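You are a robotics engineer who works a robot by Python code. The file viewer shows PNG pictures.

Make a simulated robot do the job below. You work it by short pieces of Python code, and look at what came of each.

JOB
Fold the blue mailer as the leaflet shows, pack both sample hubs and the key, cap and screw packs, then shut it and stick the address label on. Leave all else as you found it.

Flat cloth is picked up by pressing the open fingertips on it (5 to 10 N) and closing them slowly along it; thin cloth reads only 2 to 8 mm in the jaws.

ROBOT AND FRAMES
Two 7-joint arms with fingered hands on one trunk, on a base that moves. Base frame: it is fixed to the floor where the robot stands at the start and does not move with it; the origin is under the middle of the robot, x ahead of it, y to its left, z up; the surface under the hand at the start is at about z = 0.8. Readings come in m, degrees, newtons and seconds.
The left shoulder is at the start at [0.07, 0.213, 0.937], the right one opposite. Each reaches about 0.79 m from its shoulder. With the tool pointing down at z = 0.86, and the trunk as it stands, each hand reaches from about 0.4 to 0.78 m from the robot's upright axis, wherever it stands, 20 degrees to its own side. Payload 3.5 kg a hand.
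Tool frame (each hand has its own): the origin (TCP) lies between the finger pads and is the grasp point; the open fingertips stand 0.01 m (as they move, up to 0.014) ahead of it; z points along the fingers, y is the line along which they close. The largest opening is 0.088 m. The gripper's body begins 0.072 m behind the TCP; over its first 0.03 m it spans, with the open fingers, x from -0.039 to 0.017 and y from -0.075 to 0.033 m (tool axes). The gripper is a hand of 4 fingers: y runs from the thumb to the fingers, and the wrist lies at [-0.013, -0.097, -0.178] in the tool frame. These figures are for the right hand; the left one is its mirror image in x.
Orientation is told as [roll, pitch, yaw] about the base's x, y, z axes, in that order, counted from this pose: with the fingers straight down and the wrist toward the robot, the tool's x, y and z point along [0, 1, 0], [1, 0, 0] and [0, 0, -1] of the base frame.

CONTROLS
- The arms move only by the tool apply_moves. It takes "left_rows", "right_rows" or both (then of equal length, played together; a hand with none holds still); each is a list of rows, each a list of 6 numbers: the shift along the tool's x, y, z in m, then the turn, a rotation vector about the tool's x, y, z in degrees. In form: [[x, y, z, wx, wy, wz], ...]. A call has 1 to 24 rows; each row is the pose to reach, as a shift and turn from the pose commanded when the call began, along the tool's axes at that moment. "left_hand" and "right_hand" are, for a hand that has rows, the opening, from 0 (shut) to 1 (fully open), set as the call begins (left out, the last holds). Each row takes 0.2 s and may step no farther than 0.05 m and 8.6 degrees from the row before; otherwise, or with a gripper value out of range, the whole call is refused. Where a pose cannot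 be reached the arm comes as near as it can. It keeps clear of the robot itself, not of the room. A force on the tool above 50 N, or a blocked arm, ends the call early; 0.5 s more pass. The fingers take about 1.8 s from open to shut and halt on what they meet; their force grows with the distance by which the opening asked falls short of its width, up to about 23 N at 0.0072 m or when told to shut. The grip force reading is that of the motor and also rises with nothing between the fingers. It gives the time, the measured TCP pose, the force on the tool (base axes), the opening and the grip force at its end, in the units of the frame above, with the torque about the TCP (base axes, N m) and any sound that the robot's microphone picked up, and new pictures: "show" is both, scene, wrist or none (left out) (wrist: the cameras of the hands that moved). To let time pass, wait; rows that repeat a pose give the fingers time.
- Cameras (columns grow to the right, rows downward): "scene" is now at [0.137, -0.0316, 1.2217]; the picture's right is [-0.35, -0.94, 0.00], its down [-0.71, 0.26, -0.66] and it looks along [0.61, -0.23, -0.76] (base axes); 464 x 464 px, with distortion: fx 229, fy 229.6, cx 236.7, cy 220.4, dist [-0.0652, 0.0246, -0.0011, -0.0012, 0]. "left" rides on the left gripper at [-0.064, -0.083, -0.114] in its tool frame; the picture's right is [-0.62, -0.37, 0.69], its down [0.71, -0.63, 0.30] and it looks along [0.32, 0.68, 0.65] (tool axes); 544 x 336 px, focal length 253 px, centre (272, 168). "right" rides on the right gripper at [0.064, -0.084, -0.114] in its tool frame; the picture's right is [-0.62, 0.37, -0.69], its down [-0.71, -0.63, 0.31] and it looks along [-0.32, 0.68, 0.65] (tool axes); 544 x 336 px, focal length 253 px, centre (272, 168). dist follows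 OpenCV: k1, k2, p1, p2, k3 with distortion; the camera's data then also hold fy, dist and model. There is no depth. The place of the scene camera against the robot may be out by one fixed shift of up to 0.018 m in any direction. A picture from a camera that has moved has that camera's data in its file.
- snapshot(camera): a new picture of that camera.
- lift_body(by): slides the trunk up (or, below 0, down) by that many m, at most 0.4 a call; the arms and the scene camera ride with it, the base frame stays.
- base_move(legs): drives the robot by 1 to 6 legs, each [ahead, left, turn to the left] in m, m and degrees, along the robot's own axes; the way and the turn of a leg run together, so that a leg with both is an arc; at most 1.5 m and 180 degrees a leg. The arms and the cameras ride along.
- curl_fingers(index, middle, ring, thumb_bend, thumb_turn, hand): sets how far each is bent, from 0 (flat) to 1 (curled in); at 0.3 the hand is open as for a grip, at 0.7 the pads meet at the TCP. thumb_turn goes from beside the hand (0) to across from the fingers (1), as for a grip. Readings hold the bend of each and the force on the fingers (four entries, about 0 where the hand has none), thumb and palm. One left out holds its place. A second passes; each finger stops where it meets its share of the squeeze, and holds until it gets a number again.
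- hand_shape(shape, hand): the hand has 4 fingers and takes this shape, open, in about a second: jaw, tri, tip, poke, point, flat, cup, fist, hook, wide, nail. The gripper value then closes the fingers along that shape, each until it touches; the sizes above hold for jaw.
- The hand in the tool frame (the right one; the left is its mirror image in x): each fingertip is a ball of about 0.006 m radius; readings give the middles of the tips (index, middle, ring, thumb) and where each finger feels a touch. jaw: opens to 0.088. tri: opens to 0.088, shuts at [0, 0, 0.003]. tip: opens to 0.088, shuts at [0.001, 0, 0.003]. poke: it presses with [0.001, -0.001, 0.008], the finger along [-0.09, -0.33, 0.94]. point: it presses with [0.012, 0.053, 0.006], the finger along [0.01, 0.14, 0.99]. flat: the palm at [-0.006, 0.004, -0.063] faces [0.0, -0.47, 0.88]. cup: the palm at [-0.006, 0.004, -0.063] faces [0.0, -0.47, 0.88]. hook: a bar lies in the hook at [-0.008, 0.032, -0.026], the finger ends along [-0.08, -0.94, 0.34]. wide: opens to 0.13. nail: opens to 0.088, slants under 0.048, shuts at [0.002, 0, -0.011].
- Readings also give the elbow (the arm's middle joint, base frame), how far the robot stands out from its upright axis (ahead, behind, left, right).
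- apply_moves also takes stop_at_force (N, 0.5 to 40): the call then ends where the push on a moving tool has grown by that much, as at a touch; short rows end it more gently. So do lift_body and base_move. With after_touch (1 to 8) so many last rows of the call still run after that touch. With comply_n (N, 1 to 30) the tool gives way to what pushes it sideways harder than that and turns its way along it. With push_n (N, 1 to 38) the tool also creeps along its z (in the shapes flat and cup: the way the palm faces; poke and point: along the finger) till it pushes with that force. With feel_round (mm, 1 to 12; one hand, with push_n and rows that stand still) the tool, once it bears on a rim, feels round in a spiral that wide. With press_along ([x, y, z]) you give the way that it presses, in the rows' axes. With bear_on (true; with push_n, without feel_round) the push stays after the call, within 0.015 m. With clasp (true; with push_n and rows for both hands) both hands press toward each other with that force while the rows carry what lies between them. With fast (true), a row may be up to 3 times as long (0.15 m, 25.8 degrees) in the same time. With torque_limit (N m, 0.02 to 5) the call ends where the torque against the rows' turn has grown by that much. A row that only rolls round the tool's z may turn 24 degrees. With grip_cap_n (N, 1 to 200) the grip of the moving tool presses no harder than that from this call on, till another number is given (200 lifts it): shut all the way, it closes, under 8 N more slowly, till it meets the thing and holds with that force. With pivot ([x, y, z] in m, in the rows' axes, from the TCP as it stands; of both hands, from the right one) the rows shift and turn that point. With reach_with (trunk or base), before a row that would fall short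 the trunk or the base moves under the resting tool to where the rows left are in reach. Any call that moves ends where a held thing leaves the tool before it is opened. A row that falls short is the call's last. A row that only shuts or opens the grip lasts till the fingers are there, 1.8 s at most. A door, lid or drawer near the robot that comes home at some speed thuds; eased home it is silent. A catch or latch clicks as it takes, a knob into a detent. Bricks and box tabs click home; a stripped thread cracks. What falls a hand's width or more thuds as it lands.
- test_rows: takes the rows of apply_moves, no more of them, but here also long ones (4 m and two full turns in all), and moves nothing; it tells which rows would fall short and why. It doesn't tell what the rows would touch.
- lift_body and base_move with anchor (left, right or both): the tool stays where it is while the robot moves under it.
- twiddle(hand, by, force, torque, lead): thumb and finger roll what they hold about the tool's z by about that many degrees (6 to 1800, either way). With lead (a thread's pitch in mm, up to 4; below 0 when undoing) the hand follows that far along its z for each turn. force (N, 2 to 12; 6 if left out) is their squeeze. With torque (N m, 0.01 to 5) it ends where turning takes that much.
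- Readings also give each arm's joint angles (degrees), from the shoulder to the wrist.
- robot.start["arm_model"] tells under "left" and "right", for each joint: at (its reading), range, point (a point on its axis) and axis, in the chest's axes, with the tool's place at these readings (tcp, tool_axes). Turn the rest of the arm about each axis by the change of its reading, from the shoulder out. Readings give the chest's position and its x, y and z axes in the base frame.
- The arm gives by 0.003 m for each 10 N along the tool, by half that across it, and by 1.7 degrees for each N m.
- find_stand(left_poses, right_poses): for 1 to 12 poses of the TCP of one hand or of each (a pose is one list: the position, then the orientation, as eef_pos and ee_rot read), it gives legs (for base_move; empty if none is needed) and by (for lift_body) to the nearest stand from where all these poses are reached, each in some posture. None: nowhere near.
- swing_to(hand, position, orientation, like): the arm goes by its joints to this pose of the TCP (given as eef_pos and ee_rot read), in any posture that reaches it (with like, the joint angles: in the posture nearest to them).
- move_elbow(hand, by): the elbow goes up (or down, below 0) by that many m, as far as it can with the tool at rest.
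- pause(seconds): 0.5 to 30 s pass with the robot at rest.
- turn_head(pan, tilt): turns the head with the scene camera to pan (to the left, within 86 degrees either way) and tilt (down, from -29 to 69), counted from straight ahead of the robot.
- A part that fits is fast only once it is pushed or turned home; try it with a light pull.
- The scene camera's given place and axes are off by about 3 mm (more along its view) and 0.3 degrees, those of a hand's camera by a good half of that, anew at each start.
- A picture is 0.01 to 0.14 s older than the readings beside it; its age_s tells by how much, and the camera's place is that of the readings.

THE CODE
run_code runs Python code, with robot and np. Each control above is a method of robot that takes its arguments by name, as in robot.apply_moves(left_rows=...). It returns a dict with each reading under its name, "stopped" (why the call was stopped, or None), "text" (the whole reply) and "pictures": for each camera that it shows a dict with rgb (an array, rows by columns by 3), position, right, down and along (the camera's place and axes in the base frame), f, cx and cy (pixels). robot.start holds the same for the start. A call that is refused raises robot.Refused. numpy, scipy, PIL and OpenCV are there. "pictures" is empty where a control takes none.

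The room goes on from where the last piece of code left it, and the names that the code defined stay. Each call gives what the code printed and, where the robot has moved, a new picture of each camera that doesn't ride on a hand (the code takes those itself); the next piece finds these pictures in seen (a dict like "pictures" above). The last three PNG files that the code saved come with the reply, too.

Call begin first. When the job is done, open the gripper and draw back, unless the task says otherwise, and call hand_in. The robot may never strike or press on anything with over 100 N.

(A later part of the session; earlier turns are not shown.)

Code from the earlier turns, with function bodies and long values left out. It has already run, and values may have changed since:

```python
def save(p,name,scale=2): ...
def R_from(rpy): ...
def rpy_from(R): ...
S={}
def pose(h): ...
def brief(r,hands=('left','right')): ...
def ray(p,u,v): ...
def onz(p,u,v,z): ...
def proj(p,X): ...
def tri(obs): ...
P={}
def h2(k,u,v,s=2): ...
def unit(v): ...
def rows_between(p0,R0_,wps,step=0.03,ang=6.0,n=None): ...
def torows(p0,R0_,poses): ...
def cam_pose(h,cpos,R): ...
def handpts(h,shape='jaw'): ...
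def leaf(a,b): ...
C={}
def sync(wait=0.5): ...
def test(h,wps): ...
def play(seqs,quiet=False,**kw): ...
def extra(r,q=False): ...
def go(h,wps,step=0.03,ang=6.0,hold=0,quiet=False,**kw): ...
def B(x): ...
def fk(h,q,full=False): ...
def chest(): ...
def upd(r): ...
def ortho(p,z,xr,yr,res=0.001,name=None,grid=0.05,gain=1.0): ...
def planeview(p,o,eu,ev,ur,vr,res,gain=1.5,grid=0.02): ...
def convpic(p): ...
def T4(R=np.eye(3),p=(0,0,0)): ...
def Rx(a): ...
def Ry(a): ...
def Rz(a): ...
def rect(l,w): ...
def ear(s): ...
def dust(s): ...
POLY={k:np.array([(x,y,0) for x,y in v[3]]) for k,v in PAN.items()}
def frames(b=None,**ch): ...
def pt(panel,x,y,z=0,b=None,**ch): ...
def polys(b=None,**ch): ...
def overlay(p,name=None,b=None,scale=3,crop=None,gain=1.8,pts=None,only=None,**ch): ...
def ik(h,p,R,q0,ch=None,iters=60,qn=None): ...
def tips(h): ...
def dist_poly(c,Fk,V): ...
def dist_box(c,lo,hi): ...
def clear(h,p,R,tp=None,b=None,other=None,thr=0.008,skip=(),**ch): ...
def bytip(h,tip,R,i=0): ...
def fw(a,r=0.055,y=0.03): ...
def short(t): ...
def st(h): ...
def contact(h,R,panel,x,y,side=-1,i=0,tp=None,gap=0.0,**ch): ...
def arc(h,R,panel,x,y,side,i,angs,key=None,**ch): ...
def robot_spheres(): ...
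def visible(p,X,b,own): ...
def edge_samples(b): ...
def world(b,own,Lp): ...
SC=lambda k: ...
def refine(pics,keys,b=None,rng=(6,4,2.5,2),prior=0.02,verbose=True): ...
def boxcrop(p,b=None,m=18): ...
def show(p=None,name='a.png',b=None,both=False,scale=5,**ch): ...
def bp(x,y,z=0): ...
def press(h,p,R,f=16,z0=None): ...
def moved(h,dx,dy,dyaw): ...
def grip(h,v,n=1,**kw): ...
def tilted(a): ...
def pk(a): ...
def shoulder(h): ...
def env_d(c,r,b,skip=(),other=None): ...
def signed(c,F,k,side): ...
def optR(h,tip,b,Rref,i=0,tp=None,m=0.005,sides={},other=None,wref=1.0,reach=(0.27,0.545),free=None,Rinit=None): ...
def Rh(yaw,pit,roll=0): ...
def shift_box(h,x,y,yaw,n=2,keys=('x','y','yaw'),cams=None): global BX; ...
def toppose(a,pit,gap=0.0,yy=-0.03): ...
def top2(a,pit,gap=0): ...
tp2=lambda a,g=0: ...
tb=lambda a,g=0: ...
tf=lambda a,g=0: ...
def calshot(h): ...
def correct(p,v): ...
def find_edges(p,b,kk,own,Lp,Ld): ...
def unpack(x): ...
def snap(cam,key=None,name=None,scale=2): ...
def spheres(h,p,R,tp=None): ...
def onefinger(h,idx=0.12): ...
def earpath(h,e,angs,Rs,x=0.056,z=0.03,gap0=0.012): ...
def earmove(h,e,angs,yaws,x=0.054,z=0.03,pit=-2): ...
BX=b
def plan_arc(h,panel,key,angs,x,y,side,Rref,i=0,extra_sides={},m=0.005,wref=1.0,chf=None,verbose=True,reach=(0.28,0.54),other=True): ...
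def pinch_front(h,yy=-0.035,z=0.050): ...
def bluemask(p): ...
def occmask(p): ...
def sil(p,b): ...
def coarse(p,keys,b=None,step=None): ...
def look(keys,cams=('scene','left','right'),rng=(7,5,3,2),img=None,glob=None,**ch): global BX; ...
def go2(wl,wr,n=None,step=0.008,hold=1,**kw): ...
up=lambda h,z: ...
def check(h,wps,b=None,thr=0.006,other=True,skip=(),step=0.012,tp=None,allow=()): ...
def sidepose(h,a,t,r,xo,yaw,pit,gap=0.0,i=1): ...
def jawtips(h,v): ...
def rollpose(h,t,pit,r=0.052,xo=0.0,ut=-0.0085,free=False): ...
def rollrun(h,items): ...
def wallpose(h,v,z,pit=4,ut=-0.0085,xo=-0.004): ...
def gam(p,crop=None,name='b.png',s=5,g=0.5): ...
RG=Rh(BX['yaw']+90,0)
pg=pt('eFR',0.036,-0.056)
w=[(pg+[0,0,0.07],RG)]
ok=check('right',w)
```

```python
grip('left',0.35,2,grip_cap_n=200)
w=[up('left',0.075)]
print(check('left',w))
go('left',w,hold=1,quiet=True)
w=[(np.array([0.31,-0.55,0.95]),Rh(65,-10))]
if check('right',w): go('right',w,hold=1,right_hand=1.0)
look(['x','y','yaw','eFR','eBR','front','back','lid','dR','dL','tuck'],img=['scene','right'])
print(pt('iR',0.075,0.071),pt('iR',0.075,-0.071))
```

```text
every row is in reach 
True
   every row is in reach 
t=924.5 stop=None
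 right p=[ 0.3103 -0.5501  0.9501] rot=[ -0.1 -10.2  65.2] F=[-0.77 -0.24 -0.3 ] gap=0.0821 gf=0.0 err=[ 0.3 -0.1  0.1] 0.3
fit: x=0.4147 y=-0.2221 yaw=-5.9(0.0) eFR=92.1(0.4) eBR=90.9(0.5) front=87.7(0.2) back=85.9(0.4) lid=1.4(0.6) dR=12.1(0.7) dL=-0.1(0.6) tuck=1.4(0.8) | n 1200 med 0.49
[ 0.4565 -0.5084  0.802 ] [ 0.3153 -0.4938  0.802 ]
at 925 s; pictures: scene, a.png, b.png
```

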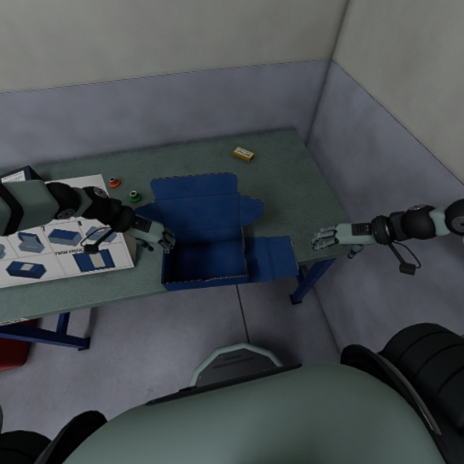

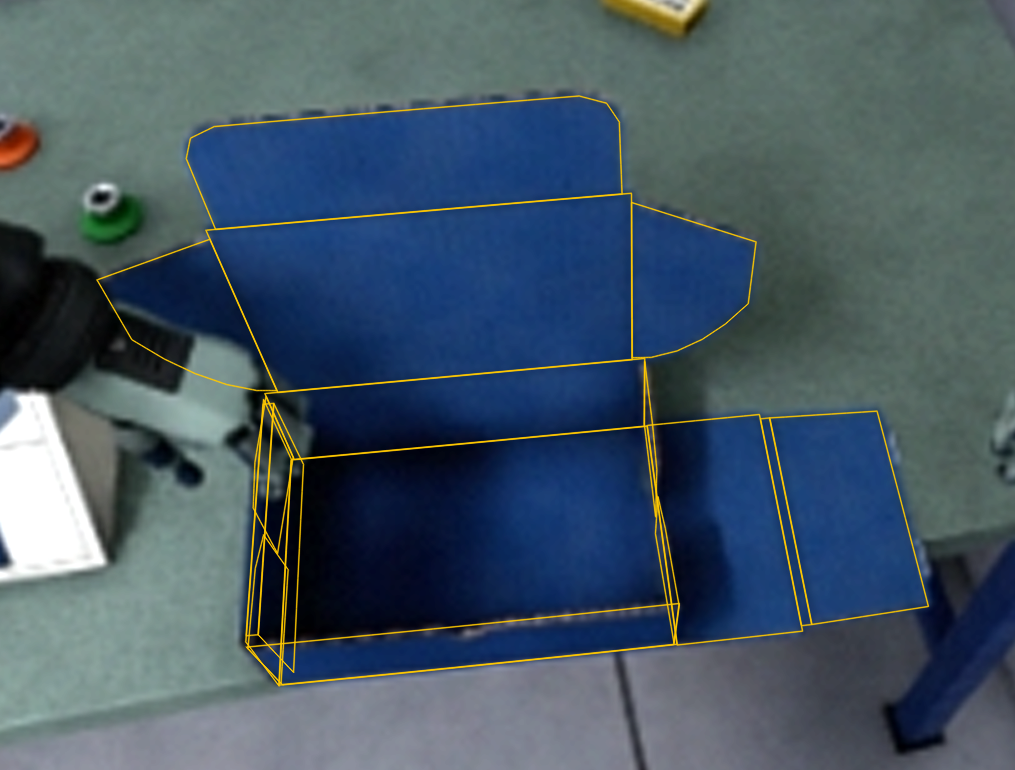

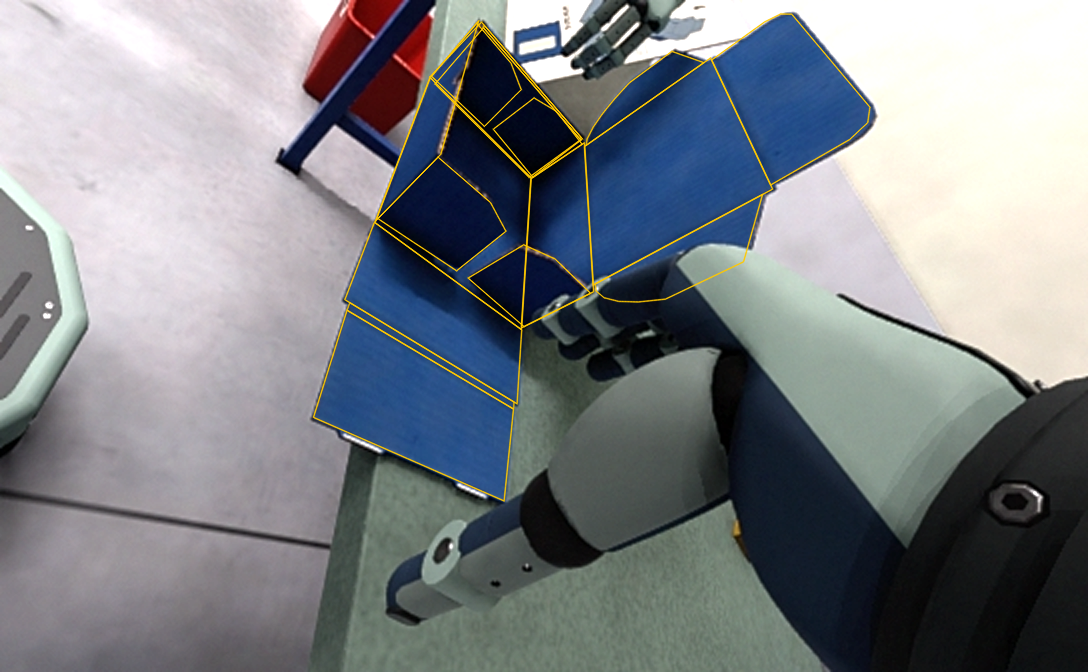

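```python
spec=[(0,0,.058,-.058,75,-62,.012),(0,0,.058,-.058,75,-62,0),(10,8,.056,-.058,75,-60,0),(22,12,.055,-.056,76,-56,0),(35,12,.055,-.052,78,-52,0),(50,12,.055,-.04,82,-48,0),(65,18,.055,-.015,86,-48,0),(80,18,.055,0,90,-50,0),(89,22,.055,.005,90,-53,0)]
def edgepts(k,**ch):
    F=frames(**ch)[k];V=POLY[k];o=[]
    for i in range(len(V)): o+=list(V[i]+(V[(i+1)%len(V)]-V[i])*np.linspace(0,1,25)[:,None])
    return np.array(o)@F[:3,:3].T+F[:3,3]
for a in range(50,95,5):
    ch=dict(oR=a,sR=9,iR=9);F=frames(**ch)
    print(a,[round(dist_poly(edgepts(k,**ch),F['dR'],POLY['dR']).min()*1000,1) for k in('oR','iR')])
RH=R_from([0,0,-82+BX['yaw']])@Rx(-1.5); ph=bp(0.002,0.043,0.0095)
tpo=jawtips('left',1)
print(clear('left',ph,RH,tp=tpo,thr=0.015))
print(short(test('left',[(ph+[0,0,0.1],RH),(ph,RH)])))
PS=[sidepose('right',*s) for s in spec]
for s,(p,R,ch) in zip(spec,PS): print(s,p.round(3),clear('right',p,R,other=(ph,RH),thr=0.006,**ch))
print(short(test('right',[(p,R) for p,R,ch in PS])))
for p,R,ch in PS:
    q,e,el=ik('right',p,R,S['right_joint angles']); print(q.round(0),round(e,4),el.round(2))
```

```text
50 [np.float64(44.6), np.float64(26.1)]
55 [np.float64(37.8), np.float64(12.7)]
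60 [np.float64(31.2), np.float64(0.1)]
65 [np.float64(24.9), np.float64(1.1)]
70 [np.float64(19.2), np.float64(2.1)]
75 [np.float64(14.1), np.float64(3.2)]
80 [np.float64(9.6), np.float64(4.3)]
85 [np.float64(5.7), np.float64(5.2)]
90 [np.float64(3.9), np.float64(6.7)]
iL:thumb 10,thumb_tip 12 | base:thumb_tip 1,middle_tip 2,index_tip 3 | table:thumb_tip 3,middle_tip 4,index_tip 4
every row is in reach
(0, 0, 0.058, -0.058, 75, -62, 0.012) [ 0.312 -0.5    0.731] 
(0, 0, 0.058, -0.058, 75, -62, 0) [ 0.312 -0.5    0.743] iR:middle -0,ring 2
(10, 8, 0.056, -0.058, 75, -60, 0) [ 0.311 -0.499  0.783] iR:middle -0,ring 2,ring_tip 3
(22, 12, 0.055, -0.056, 76, -56, 0) [ 0.314 -0.49   0.82 ] iR:middle -0,middle_tip 1,ring_tip 1
(35, 12, 0.055, -0.052, 78, -52, 0) [ 0.32  -0.477  0.85 ] iR:middle_tip -0,middle 1,index_tip 1
(50, 12, 0.055, -0.04, 82, -48, 0) [ 0.336 -0.457  0.878] iR:middle_tip -0,index_tip 2,middle 2
(65, 18, 0.055, -0.015, 86, -48, 0) [ 0.367 -0.423  0.899] iR:middle_tip 0,index_tip 2,ring_tip 3
(80, 18, 0.055, 0, 90, -50, 0) [ 0.388 -0.389  0.905] iR:middle_tip 0,index_tip 3,ring_tip 3
(89, 22, 0.055, 0.005, 90, -53, 0) [ 0.396 -0.362  0.903] iR:middle_tip 0,index_tip 2,ring_tip 4
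every row is in reach
[ 168.  131.  -26.   70.   28.  -67. -170.] 0.0536 [ 0.02 -0.67  1.  ]
[ 168.  128.  -32.   73.   12.  -69. -157.] 0.0488 [ 0.02 -0.68  1.01]
[ 168.  128.  -21.   76.   35.  -66. -170.] 0.0293 [ 0.03 -0.69  1.02]
[ 168.  124.  -18.   83.   36.  -62. -165.] 0.0131 [ 0.03 -0.7   1.04]
[ 168.  123.  -12.   90.   42.  -55. -162.] 0.0065 [ 0.03 -0.7   1.04]
[ 168.  122.   -7.   99.   44.  -46. -156.] 0.0156 [ 0.03 -0.71  1.05]
[  80.   61.   38.   93.  -44.  -48. -107.] 0.0001 [ 0.19 -0.71  1.16]
[  77.   55.   45.   88.  -44.  -50. -103.] 0.0001 [ 0.21 -0.69  1.15]
[  72.   50.   48.   85.  -48.  -48. -101.] 0.0002 [ 0.23 -0.67  1.13]
at 925 s; pictures: scene
```

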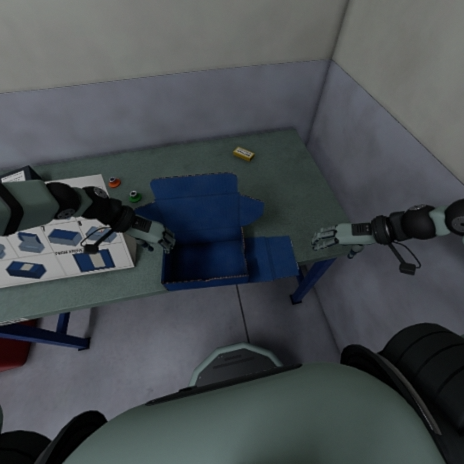

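```python
w=[(ph+[0,0,0.12],RH)]
if check('left',w):
    go('left',w,hold=1,quiet=True,left_hand=1.0); grip('left',1.0,3)
    if check('left',[(ph+[0,0,0.008],RH)]): press('left',ph,RH,20)
look(['x','y','yaw','back','lid','dR'],cams=('scene','right'),img=['scene'])
print(S['right_joint angles'],S['right_elbow'])
Rref=Rh(35,-40)
ws=plan_arc('right','dR','dR',[30,12,0,-14],0.055,0.09,1,Rref,i=1)
```

```text
every row is in reach 
   every row is in reach 
left p [ 0.4231 -0.1842  0.809 ] rot [  0.4  -1.9 -87.9] F [-0.83  1.78 21.9 ] T [0.15 0.01 0.14] ff [0.0, 9.4, 0.0, 0.0, 12.1, 0.0] gap 0.0803
fit: x=0.4143 y=-0.2223 yaw=-6.0(0.1) back=87.7(0.4) lid=-0.8(0.6) dR=9.3(1.1) | n 782 med 0.4
[135.1, 104.3, 43.0, 121.2, 57.8, -22.2, -129.7] [ 0.01 -0.75  1.16]
   30 [ 0.4216 -0.3832  0.9281] [-48. -54.  22.] 1.12 dR:middle_tip -0,ring_tip 1
   12 [ 0.4318 -0.3858  0.9307] [-18. -53.   7.] 0.62 dR:middle_tip 0,ring_tip 1
   0 [ 0.4392 -0.3915  0.933 ] [ -8. -50.   9.] 0.36 dR:middle_tip -0,ring_tip 1
   -14 [ 0.4496 -0.399   0.9353] [ -3. -46.  17.] 0.14 dR:middle_tip 0,ring_tip 1
at 934 s; pictures: scene, a.png
```

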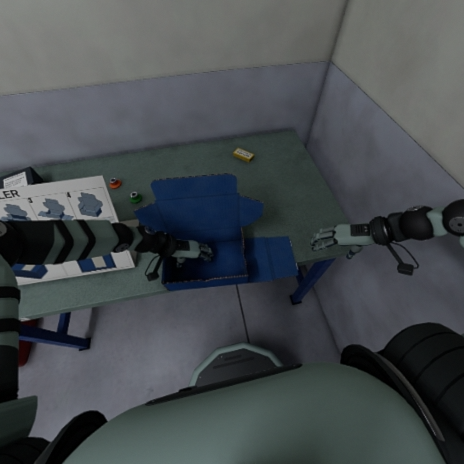

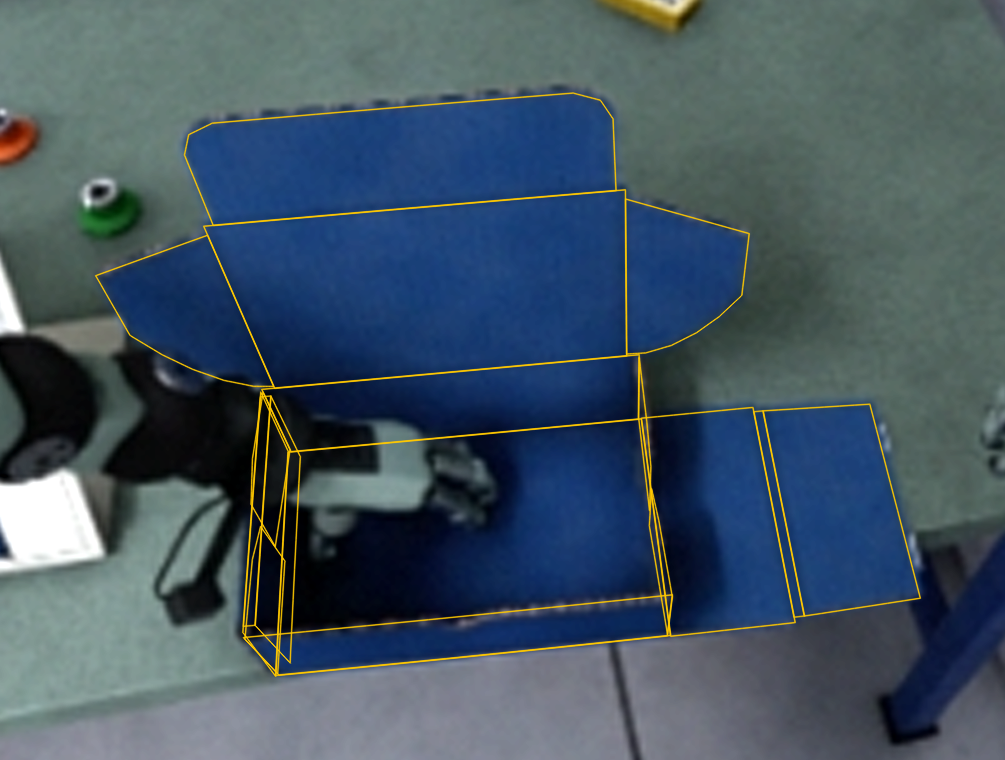

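```python
for a in range(56,72,2):
    ch=dict(oR=a,sR=9,iR=9);F=frames(**ch)
    print(a,round(dist_poly(edgepts('iR',**ch),F['dR'],POLY['dR']).min()*1000,1),end='; ')
print()
PS=[sidepose('right',*s) for s in spec]
p0,R0_,_=PS[0]
w=[(p0+[-0.0,-0.075,0.10],Rh(BX['yaw']+72,-45)),(p0+[-0.0,-0.075,0.0],R0_),(p0,R0_)]
ok=check('right',w,thr=0.012)
print([x[0].round(3) for x in w])
```

```text
56 9.6; 58 4.5; 60 1.5; 62 1.4; 64 1.4; 66 1.6; 68 1.7; 70 1.9; 
   near [ 0.311 -0.575  0.765] table:ring_tip 9,ring 11
   near [ 0.311 -0.575  0.754] table:ring_tip 8,ring 9
   near [ 0.311 -0.575  0.742] table:ring_tip 8,ring 10
   near [ 0.311 -0.575  0.731] table:ring_tip 9,ring 10
   near [ 0.311 -0.5    0.731] iR:middle 10 | table:ring_tip 9,ring 10
   right hand would fall short: row 2, 3 (row 2: the arm is stretched; short by 0.015 m and 3.0 degrees; another posture of the arm reaches the last pose; with reach_with the robot looks for a place from which the rows are in reach) 
[array([ 0.311, -0.575,  0.831]), array([ 0.311, -0.575,  0.731]), array([ 0.311, -0.5  ,  0.731])]
at 934 s; pictures: scene
```

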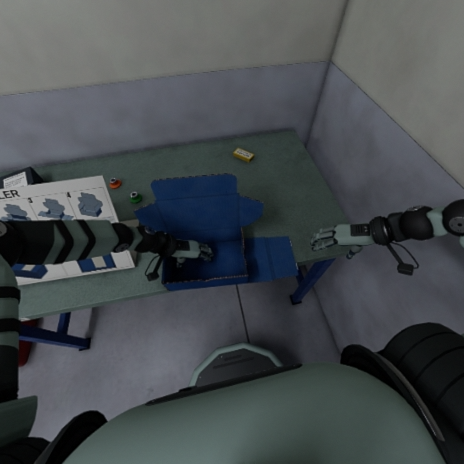

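```python
w=[(p0+[-0.05,-0.015,0.13],Rh(BX['yaw']+72,-45)),(p0+[-0.05,-0.015,0.0],R0_),(p0,R0_)]
ok=check('right',w,thr=0.012)
if ok:
    go('right',w[:2],step=0.02,hold=1,stop_at_force=15) if False else go('right',w[:2],step=0.02,hold=1)
    print(S['right_joint angles'],S['right_elbow'])
    go('right',w[2],step=0.01,hold=1,stop_at_force=5)
    show(snap('right'),'b.png'); show(snap('scene'),'a.png')
```

```text
near [ 0.301 -0.503  0.731] iR:middle 12
   near [ 0.311 -0.5    0.731] iR:middle 10 | table:ring_tip 9,ring 10
   every row is in reach 
t=939.9 stop=None
 right p=[ 0.2584 -0.5161  0.7311] rot=[  0.4 -62.2  68.8] F=[-0.63  0.09  0.1 ] gap=0.0821 gf=0.0 err=[-2.4 -0.7 -0.2] 0.3
[2.7, 38.8, 127.5, 36.1, -36.6, -99.5, -117.4] [ 0.07 -0.62  0.97]
t=943.7 stop=None
 right p=[ 0.3098 -0.5018  0.7307] rot=[  0.4 -62.1  68.8] F=[0.21 0.54 0.3 ] gap=0.0821 gf=0.0 err=[-1.  -1.4 -0.6] 0.3
at 945 s; pictures: scene, b.png, a.png
```

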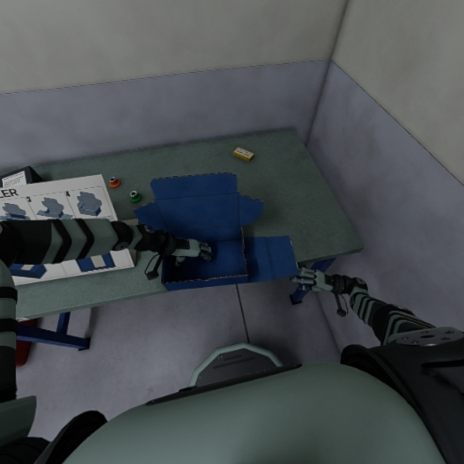

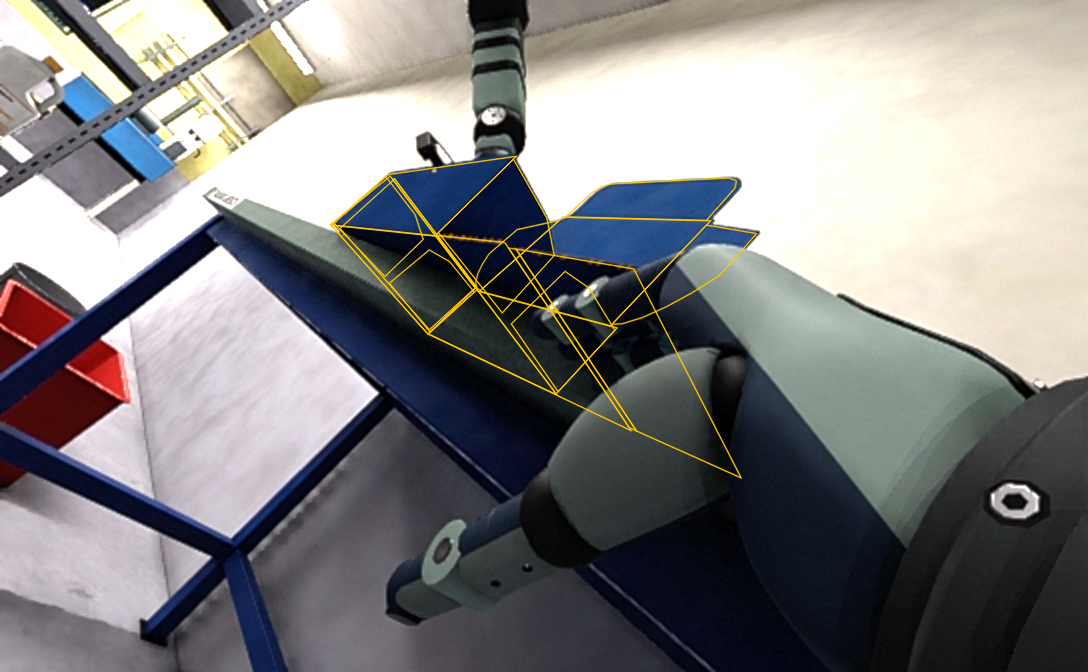

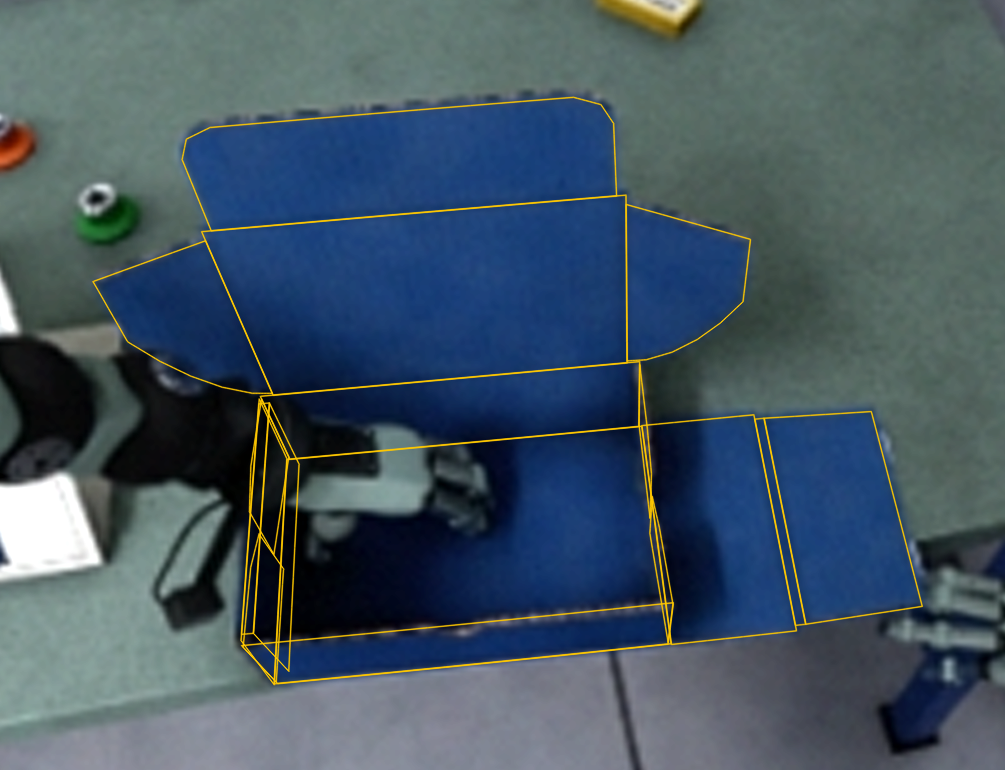

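```python
print(short(test('right',[(p,R) for p,R,ch in PS[1:]])))
for p,R,ch in PS[1:6]:
    r=go('right',(p,R),step=0.006,ang=3,quiet=True,stop_at_force=7); print(ch['oR'],end=' '); st('right')
    if r['stopped']: break
st('left')
look(['x','y','yaw','oR','iR','dR','lid'],cams=('scene','right'),img=['scene','right'],oR=48,sR=6,iR=8)
```

```text
every row is in reach
0 right p [ 0.3098 -0.5001  0.7426] rot [  0.4 -62.   68.8] F [ 0.56 -0.31 -0.2 ] T [0.   0.   0.01] ff [0.1, 0.2, 0.0, 0.0, 0.0, 0.0] gap 0.0821
10 right p [ 0.3129 -0.4998  0.7843] rot [ -0.1 -60.2  69.2] F [ 0.69 -1.   -0.9 ] T [ 0.05  0.02 -0.03] ff [0.0, 0.7, 0.1, 0.0, 0.0, 0.0] gap 0.0816
22 right p [ 0.3132 -0.491   0.8195] rot [ -0.1 -55.9  70.2] F [ 0.41 -0.03 -0.4 ] T [ 0.06  0.02 -0.01] ff [0.1, 1.0, 0.1, 0.0, 0.0, 0.0] gap 0.0817
35 right p [ 0.3182 -0.4774  0.8496] rot [  0.  -52.4  71.9] F [-0.62 -1.63 -0.9 ] T [ 0.03 -0.   -0.04] ff [0.0, 1.1, 0.0, 0.0, 0.1, 0.1] gap 0.0817
50 right p [ 0.3349 -0.458   0.8778] rot [ -0.1 -48.1  76.2] F [ 0.86 -1.98  0.1 ] T [0.06 0.02 0.  ] ff [0.0, 1.0, 0.0, 0.0, 0.0, 0.0] gap 0.0817
left p [ 0.4231 -0.1856  0.8108] rot [  0.5  -1.8 -88.1] F [-0.14 -0.94 21.8 ] T [ 0.24 -0.02  0.09] ff [0.0, 9.3, 0.0, 0.0, 12.4, 0.0] gap 0.0773
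fit: x=0.4142 y=-0.2221 yaw=-6.0(0.1) oR=47.0(0.4) iR=14.6(1.0) dR=10.3(1.0) lid=-1.1(0.1) | n 634 med 0.26
at 959 s; pictures: scene, a.png, b.png
```

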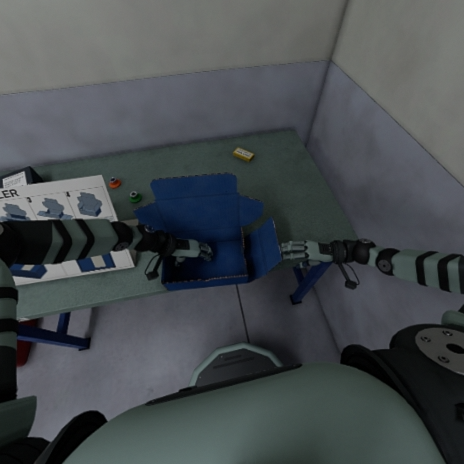

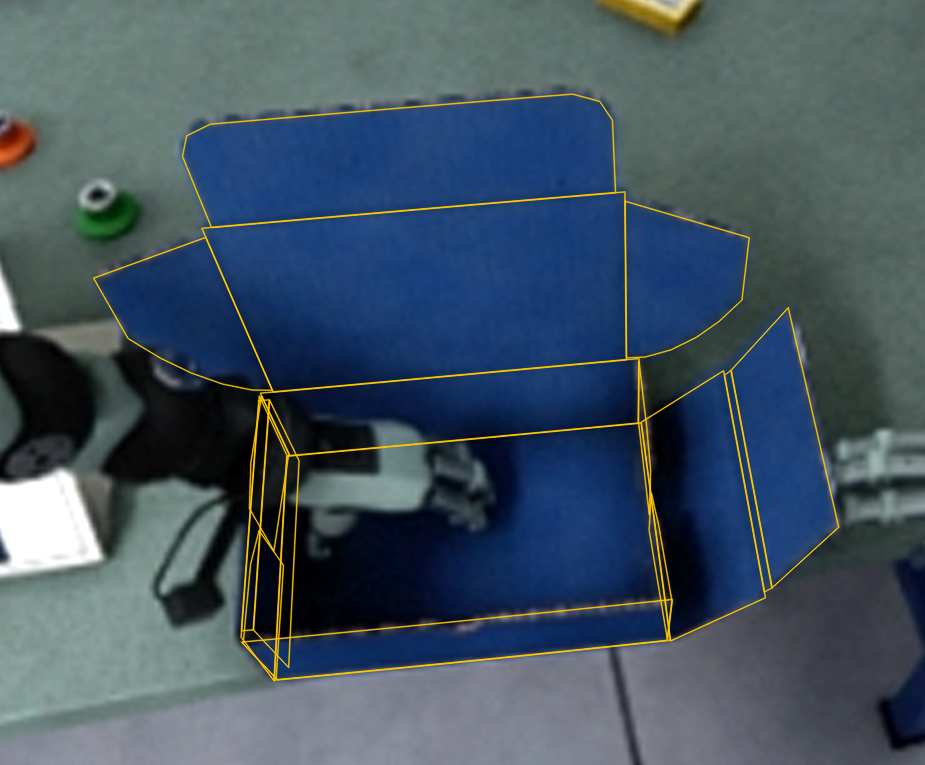

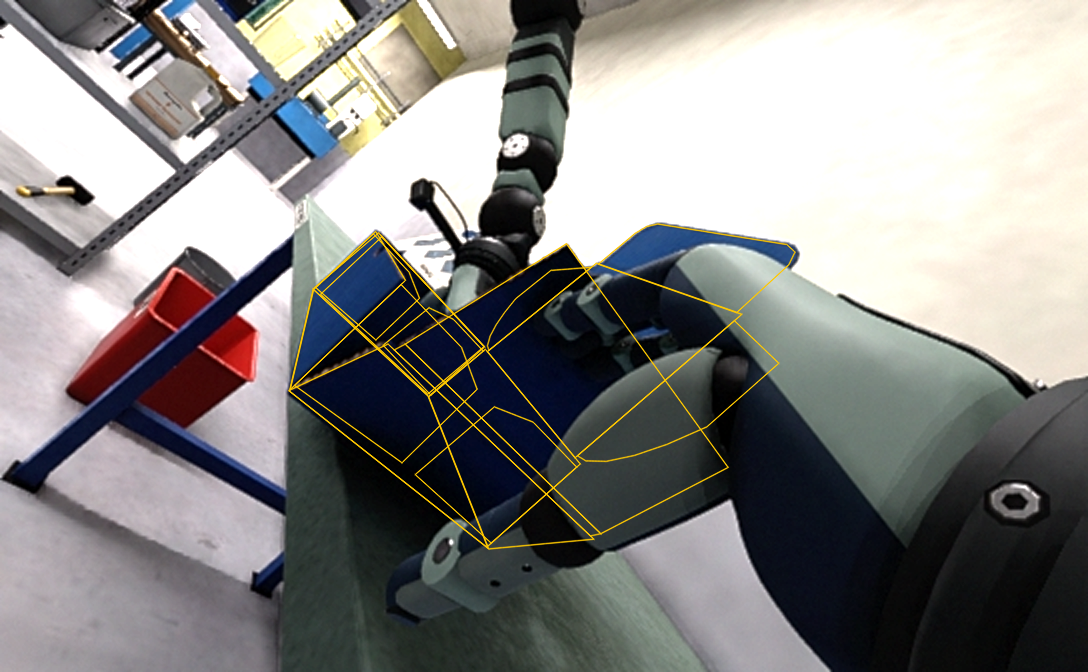

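```python
spec2=[(56,16,.055,-.03,84,-48,0),(61,18,.055,-.022,85,-48,0),(66,18,.055,-.015,86,-48,0),(73,18,.055,-.007,88,-49,0),(80,18,.055,0,90,-50,0),(89,22,.055,.005,90,-53,0)]
for s in spec2:
    p,R,ch=sidepose('right',*s)
    r=go('right',(p,R),step=0.004,ang=3,quiet=True,stop_at_force=5); print(ch['oR'],end=' '); st('right')
    if r['stopped'] or sum(S['right_finger forces'][:3])>2.6: break
st('left')
look(['x','y','yaw','oR','iR','dR','lid','eFR','eBR'],cams=('scene','right','left'),img=['scene','right','left'],oR=ch['oR'],sR=10,iR=12)
```

```text
56 right p [ 0.3488 -0.4419  0.8861] rot [ -0.1 -47.9  78.1] F [-0.95 -0.37 -1.1 ] T [ 0.02 -0.01  0.05] ff [0.8, 0.0, 0.1, 0.1, 0.1, 0.0] gap 0.0817
t=964.6 stop=stopped in row 4 (right hand): the force on the tool changed by as much as was asked; the commanded pose now lies on the row's line, as far along as the tool got
 right p=[ 0.356  -0.4344  0.8915] rot=[ -0.1 -48.   79.2] F=[ 0.02 -0.1   0.  ] gap=0.0826 gf=0.0 err=[-2.1 -3.9 -1.2] 0.2
  >> stopped in row 4 (right hand): the force on the tool changed by as much as was asked; the commanded pose now lies on the row's line, as far along as the tool got
61 right p [ 0.356  -0.4344  0.8915] rot [ -0.1 -48.   79.2] F [ 0.02 -0.1   0.  ] T [ 0.01  0.01 -0.02] ff [0.7, 0.1, 0.0, 0.1, 0.0, 0.0] gap 0.0826
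left p [ 0.4268 -0.1851  0.8127] rot [  0.6  -2.1 -88.3] F [-0.16 -0.23  4.4 ] T [-0.14 -0.02  0.02] ff [0.1, 3.5, 0.1, 0.0, 0.5, 0.0] gap 0.0788
fit: x=0.4163 y=-0.2187 yaw=-6.6(0.0) oR=62.8(0.5) iR=-0.6(1.1) dR=10.3(0.3) lid=-2.2(0.1) eFR=93.5(0.6) eBR=91.2(0.5) | n 789 med 0.28
at 966 s; pictures: scene, a.png, b.png, c.png
```

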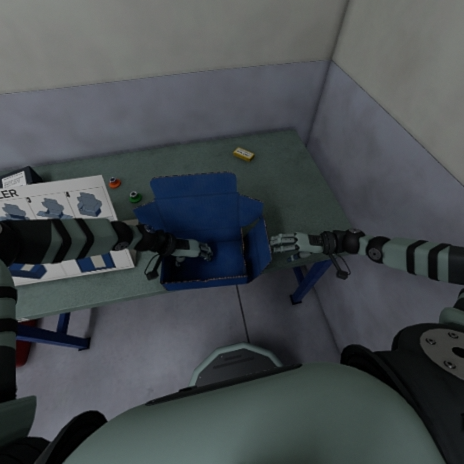

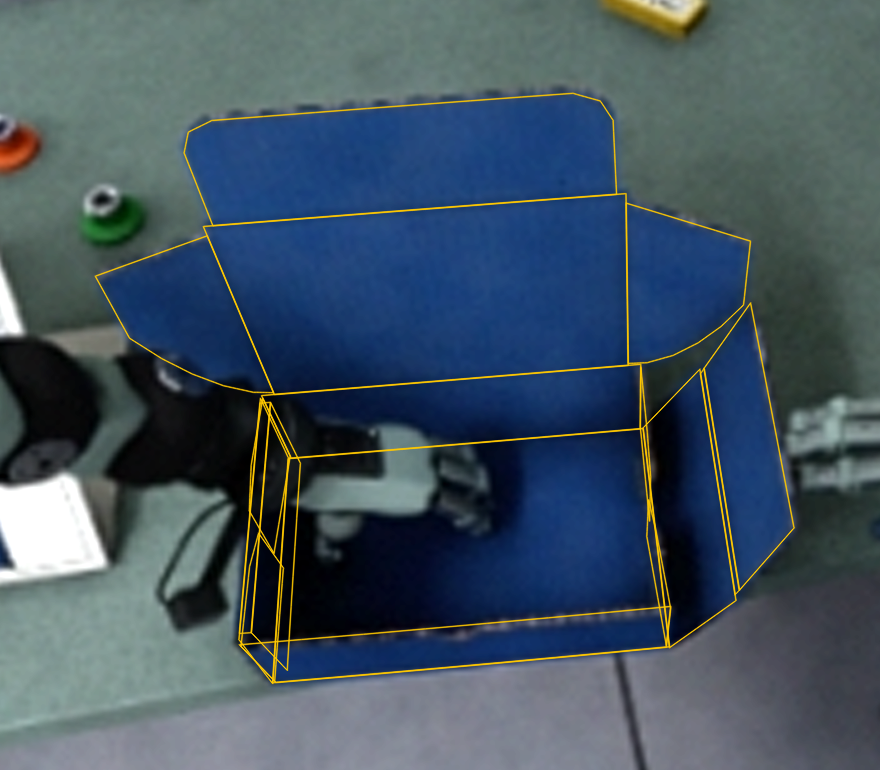

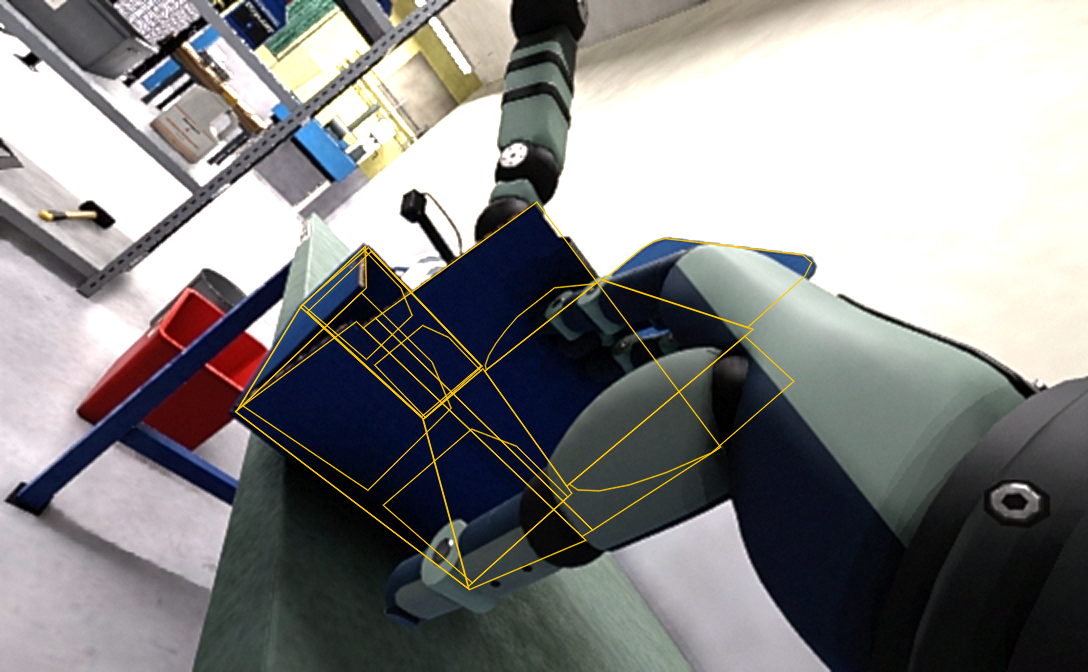

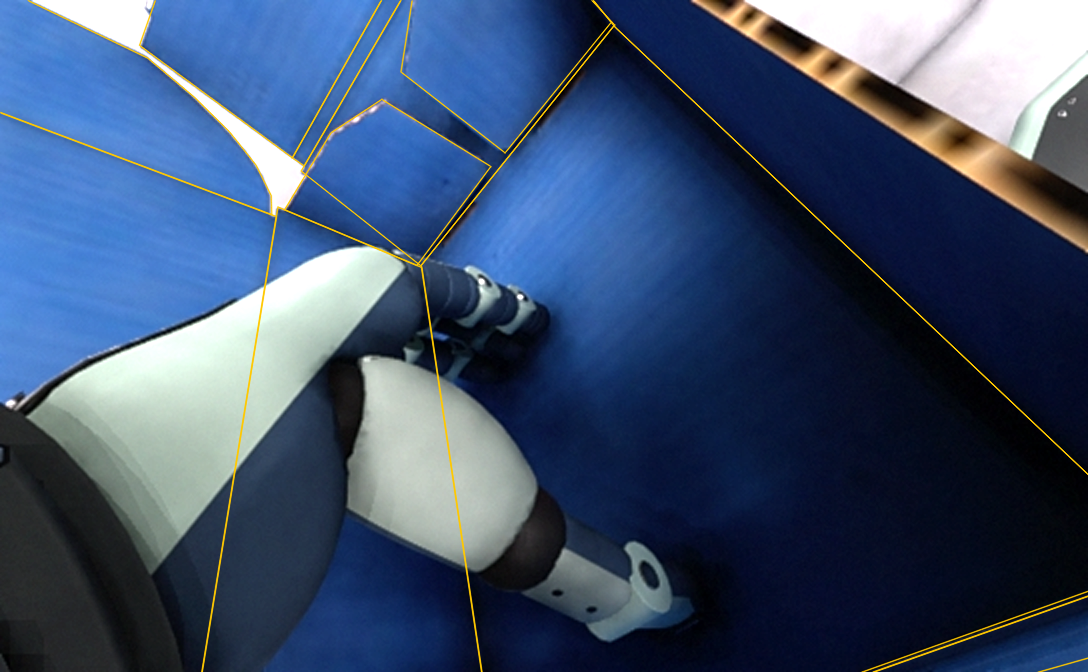

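```python
print(S['right_joint angles'],S['right_elbow'],S['chest position'])
sync()
def repress(h,f=20):
    for _ in range(5):
        fz=S[h+'_contact_force'][2]
        if abs(fz-f)<3: break
        go(h,(C[h][0]+[0,0,np.clip((fz-f)*0.0004,-0.004,0.004)],C[h][1]),hold=2,quiet=True)
    st(h)
repress('left')
for s in spec2[1:4]:
    p,R,ch=sidepose('right',*s)
    r=go('right',(p,R),step=0.003,ang=2,quiet=True,hold=1); print(ch['oR'],end=' '); st('right')
    if r['stopped'] or sum(S['right_finger forces'][:3])>2.6: break
st('left');print(S['right_joint angles'],S['right_elbow'],S['chest position'])
look(['x','y','yaw','oR','iR','dR','lid','eFR','eBR'],cams=('scene','right','left'),img=['scene','left'],oR=ch['oR'],sR=8,iR=8)
```

```text
[49.7, 71.5, 84.3, 96.8, -10.3, -53.0, -126.4] [ 0.13 -0.73  1.13] [-0.0297 -0.2449  1.2115]
left p [ 0.4246 -0.1861  0.8105] rot [  0.9  -1.6 -88.2] F [-1.14 -1.02 18.7 ] T [0.36 0.   0.07] ff [0.1, 6.5, 0.1, 0.0, 12.4, 0.1] gap 0.0767
61 right p [ 0.3555 -0.4279  0.8937] rot [ -0.3 -48.2  78.5] F [-0.82 -0.55  0.  ] T [ 0.01 -0.02 -0.05] ff [0.5, 0.0, 0.0, 0.0, 0.1, 0.0] gap 0.0826
66 right p [ 0.3652 -0.4157  0.8965] rot [ -0.1 -47.9  79.6] F [-0.03 -0.41 -0.3 ] T [0.04 0.01 0.  ] ff [0.5, 0.0, 0.0, 0.0, 0.1, 0.1] gap 0.0826
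73 right p [ 0.3742 -0.4001  0.9013] rot [ -0.1 -49.4  81.7] F [ 0.18 -0.98  0.4 ] T [ 0.03  0.01 -0.02] ff [0.0, 0.5, 0.0, 0.1, 0.0, 0.1] gap 0.0816
left p [ 0.4269 -0.1869  0.811 ] rot [  1.   -1.7 -87.9] F [-1.87 -2.06 19.6 ] T [0.33 0.01 0.21] ff [0.0, 6.8, 0.1, 0.0, 12.5, 0.0] gap 0.0776
[53.0, 65.9, 84.3, 94.9, -8.4, -52.0, -124.8] [ 0.15 -0.71  1.12] [-0.0314 -0.2452  1.2114]
fit: x=0.4157 y=-0.2199 yaw=-6.6(0.0) oR=78.0(0.4) iR=1.2(1.0) dR=11.3(0.5) lid=-2.3(0.1) eFR=93.0(0.5) eBR=90.4(0.6) | n 719 med 0.28
at 981 s; pictures: scene, a.png, b.png
```

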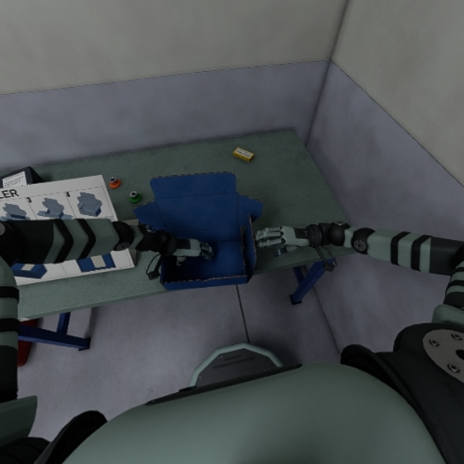

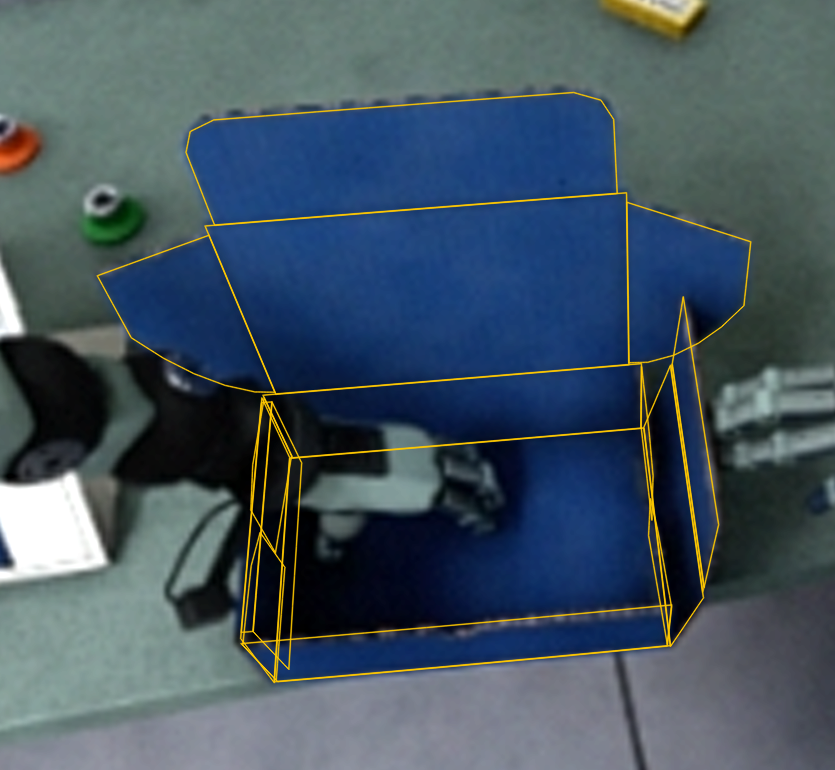

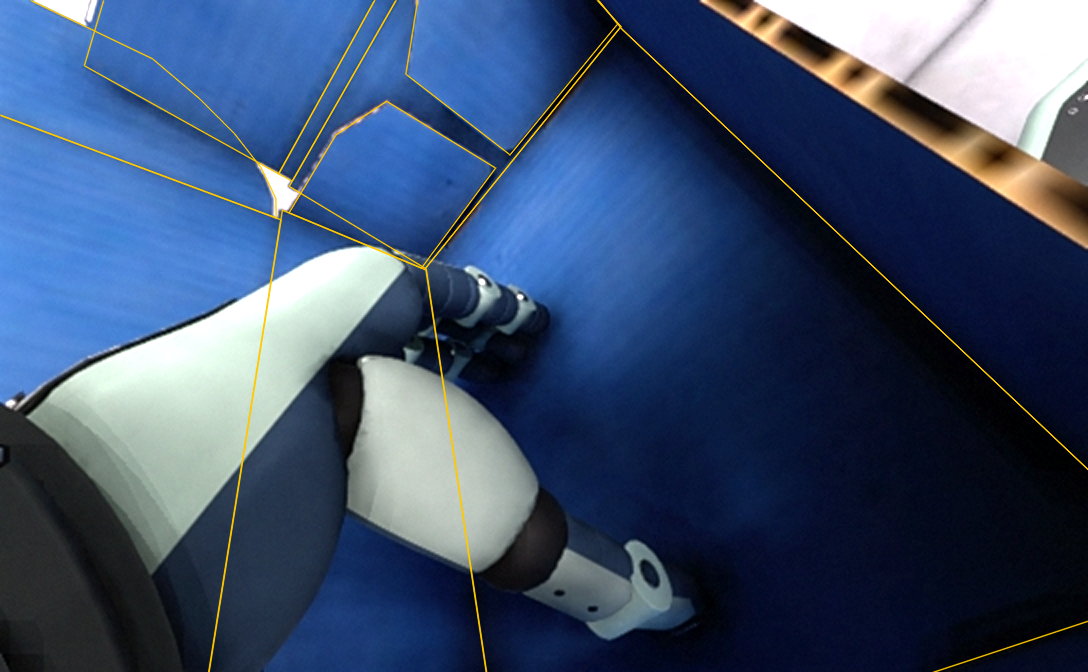

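```python
for s in spec2[4:]:
    p,R,ch=sidepose('right',*s)
    r=go('right',(p,R),step=0.004,ang=2,quiet=True,hold=1); print(ch['oR'],end=' '); st('right')
seq=[(30,-56,True),(45,-57,True),(60,-55,True),(72,-52,False),(85,-42,False),(98,-32,False),(112,-22,False),(126,-13,False),(140,-5,False),(153,1,False),(164,4,False)]
def mk(seq): return [rollpose('right',t,pit,r=np.interp(t,[90,170],[.054,.047]),xo=-0.004,free=f,ut=-0.0095) for t,pit,f in seq]
IT=mk(seq)
for (t,_,_),(p,R,v,ch,tp) in zip(seq,IT): print(t,p.round(3),round(v,2),clear('right',p,R,tp=tp,other=C['left'],thr=0.005,**ch))
print(short(test('right',[(p,R) for p,R,v,ch,tp in IT])))
rollrun('right',IT[:4]); st('left')
look(['x','y','yaw','oR','iR','eFR','eBR'],cams=('scene','right','left'),img=['scene','right','left'],oR=90,sR=36,iR=36)
```

```text
80 right p [ 0.3843 -0.3854  0.9034] rot [  0.  -50.2  83.5] F [-0.11 -0.53  1.  ] T [ 0.02 -0.04 -0.03] ff [0.0, 0.7, 0.1, 0.0, 0.1, 0.0] gap 0.0822
89 right p [ 0.3936 -0.3594  0.9017] rot [  0.  -53.2  83.5] F [-0.18 -1.25  0.4 ] T [ 0.06 -0.03  0.02] ff [0.0, 1.5, 0.1, 0.0, 0.1, 0.0] gap 0.0822
30 [ 0.395 -0.346  0.896] 1.0 iR:middle_tip -0,index_tip 0,ring_tip 2
45 [ 0.397 -0.332  0.888] 1.0 iR:middle_tip -0,index_tip 0,ring_tip 2
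60 [ 0.398 -0.323  0.878] 1.0 iR:middle_tip -0,index_tip 0,ring_tip 1
72 [ 0.398 -0.319  0.87 ] 1.0 oR:thumb_tip 3 | iR:middle_tip -0,index_tip 0,ring_tip 1
85 [ 0.399 -0.317  0.868] 0.88 oR:thumb_tip 4 | iR:middle_tip -0,index_tip 0,ring_tip 2
98 [ 0.399 -0.316  0.864] 0.77 oR:thumb_tip 3 | iR:middle_tip -0,index_tip 0,ring_tip 2
112 [ 0.398 -0.317  0.86 ] 0.66 oR:thumb_tip 3 | iR:middle_tip -0,index_tip 0,ring_tip 2
126 [ 0.398 -0.319  0.855] 0.56 oR:thumb_tip 3 | iR:middle_tip -0,index_tip 0,ring_tip 2
140 [ 0.398 -0.323  0.849] 0.46 oR:thumb_tip 3 | iR:middle_tip -0,index_tip 0,ring_tip 2
153 [ 0.397 -0.327  0.845] 0.36 oR:thumb_tip 3,thumb 5 | iR:middle_tip -0,index_tip 0,ring_tip 2
164 [ 0.397 -0.331  0.842] 0.26 oR:thumb_tip 3,thumb 5 | iR:middle_tip -0,index_tip 0,ring_tip 1
every row is in reach
30.0 right p [ 0.3912 -0.3459  0.8955] rot [  0.5 -56.1  83. ] F [ 0.17 -2.1  -0.1 ] T [ 0.12  0.   -0.01] ff [0.0, 2.0, 0.0, 0.0, 0.1, 0.0] gap 0.0822
45.0 right p [ 0.3944 -0.3314  0.8883] rot [  0.5 -57.2  82.9] F [-0.08 -2.96  1.1 ] T [ 0.1  -0.04 -0.03] ff [0.0, 2.1, 0.0, 0.0, 0.0, 0.0] gap 0.0814
60.0 right p [ 0.3952 -0.3224  0.8785] rot [  0.  -55.3  83.7] F [-0.23 -1.56  2.  ] T [ 0.11 -0.   -0.01] ff [0.9, 1.2, 0.0, 0.0, 0.0, 0.0] gap 0.0821
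72.0 right p [ 0.3956 -0.318   0.8703] rot [  0.5 -52.3  83.3] F [-0.57 -1.93  2.6 ] T [ 0.05 -0.03 -0.02] ff [0.2, 1.7, 0.0, 0.0, 0.9, 0.1] gap 0.0799
left p [ 0.4256 -0.1881  0.8103] rot [  0.9  -1.8 -88.1] F [-1.55  0.13 19.9 ] T [0.21 0.03 0.1 ] ff [0.0, 8.0, 0.0, 0.0, 11.7, 0.0] gap 0.0776
fit: x=0.4158 y=-0.2214 yaw=-6.4(0.0) oR=89.9(0.2) iR=36.9(0.3) eFR=95.5(0.9) eBR=90.4(35.0) | n 636 med 0.34
at 994 s; pictures: scene, a.png, b.png, c.png
```

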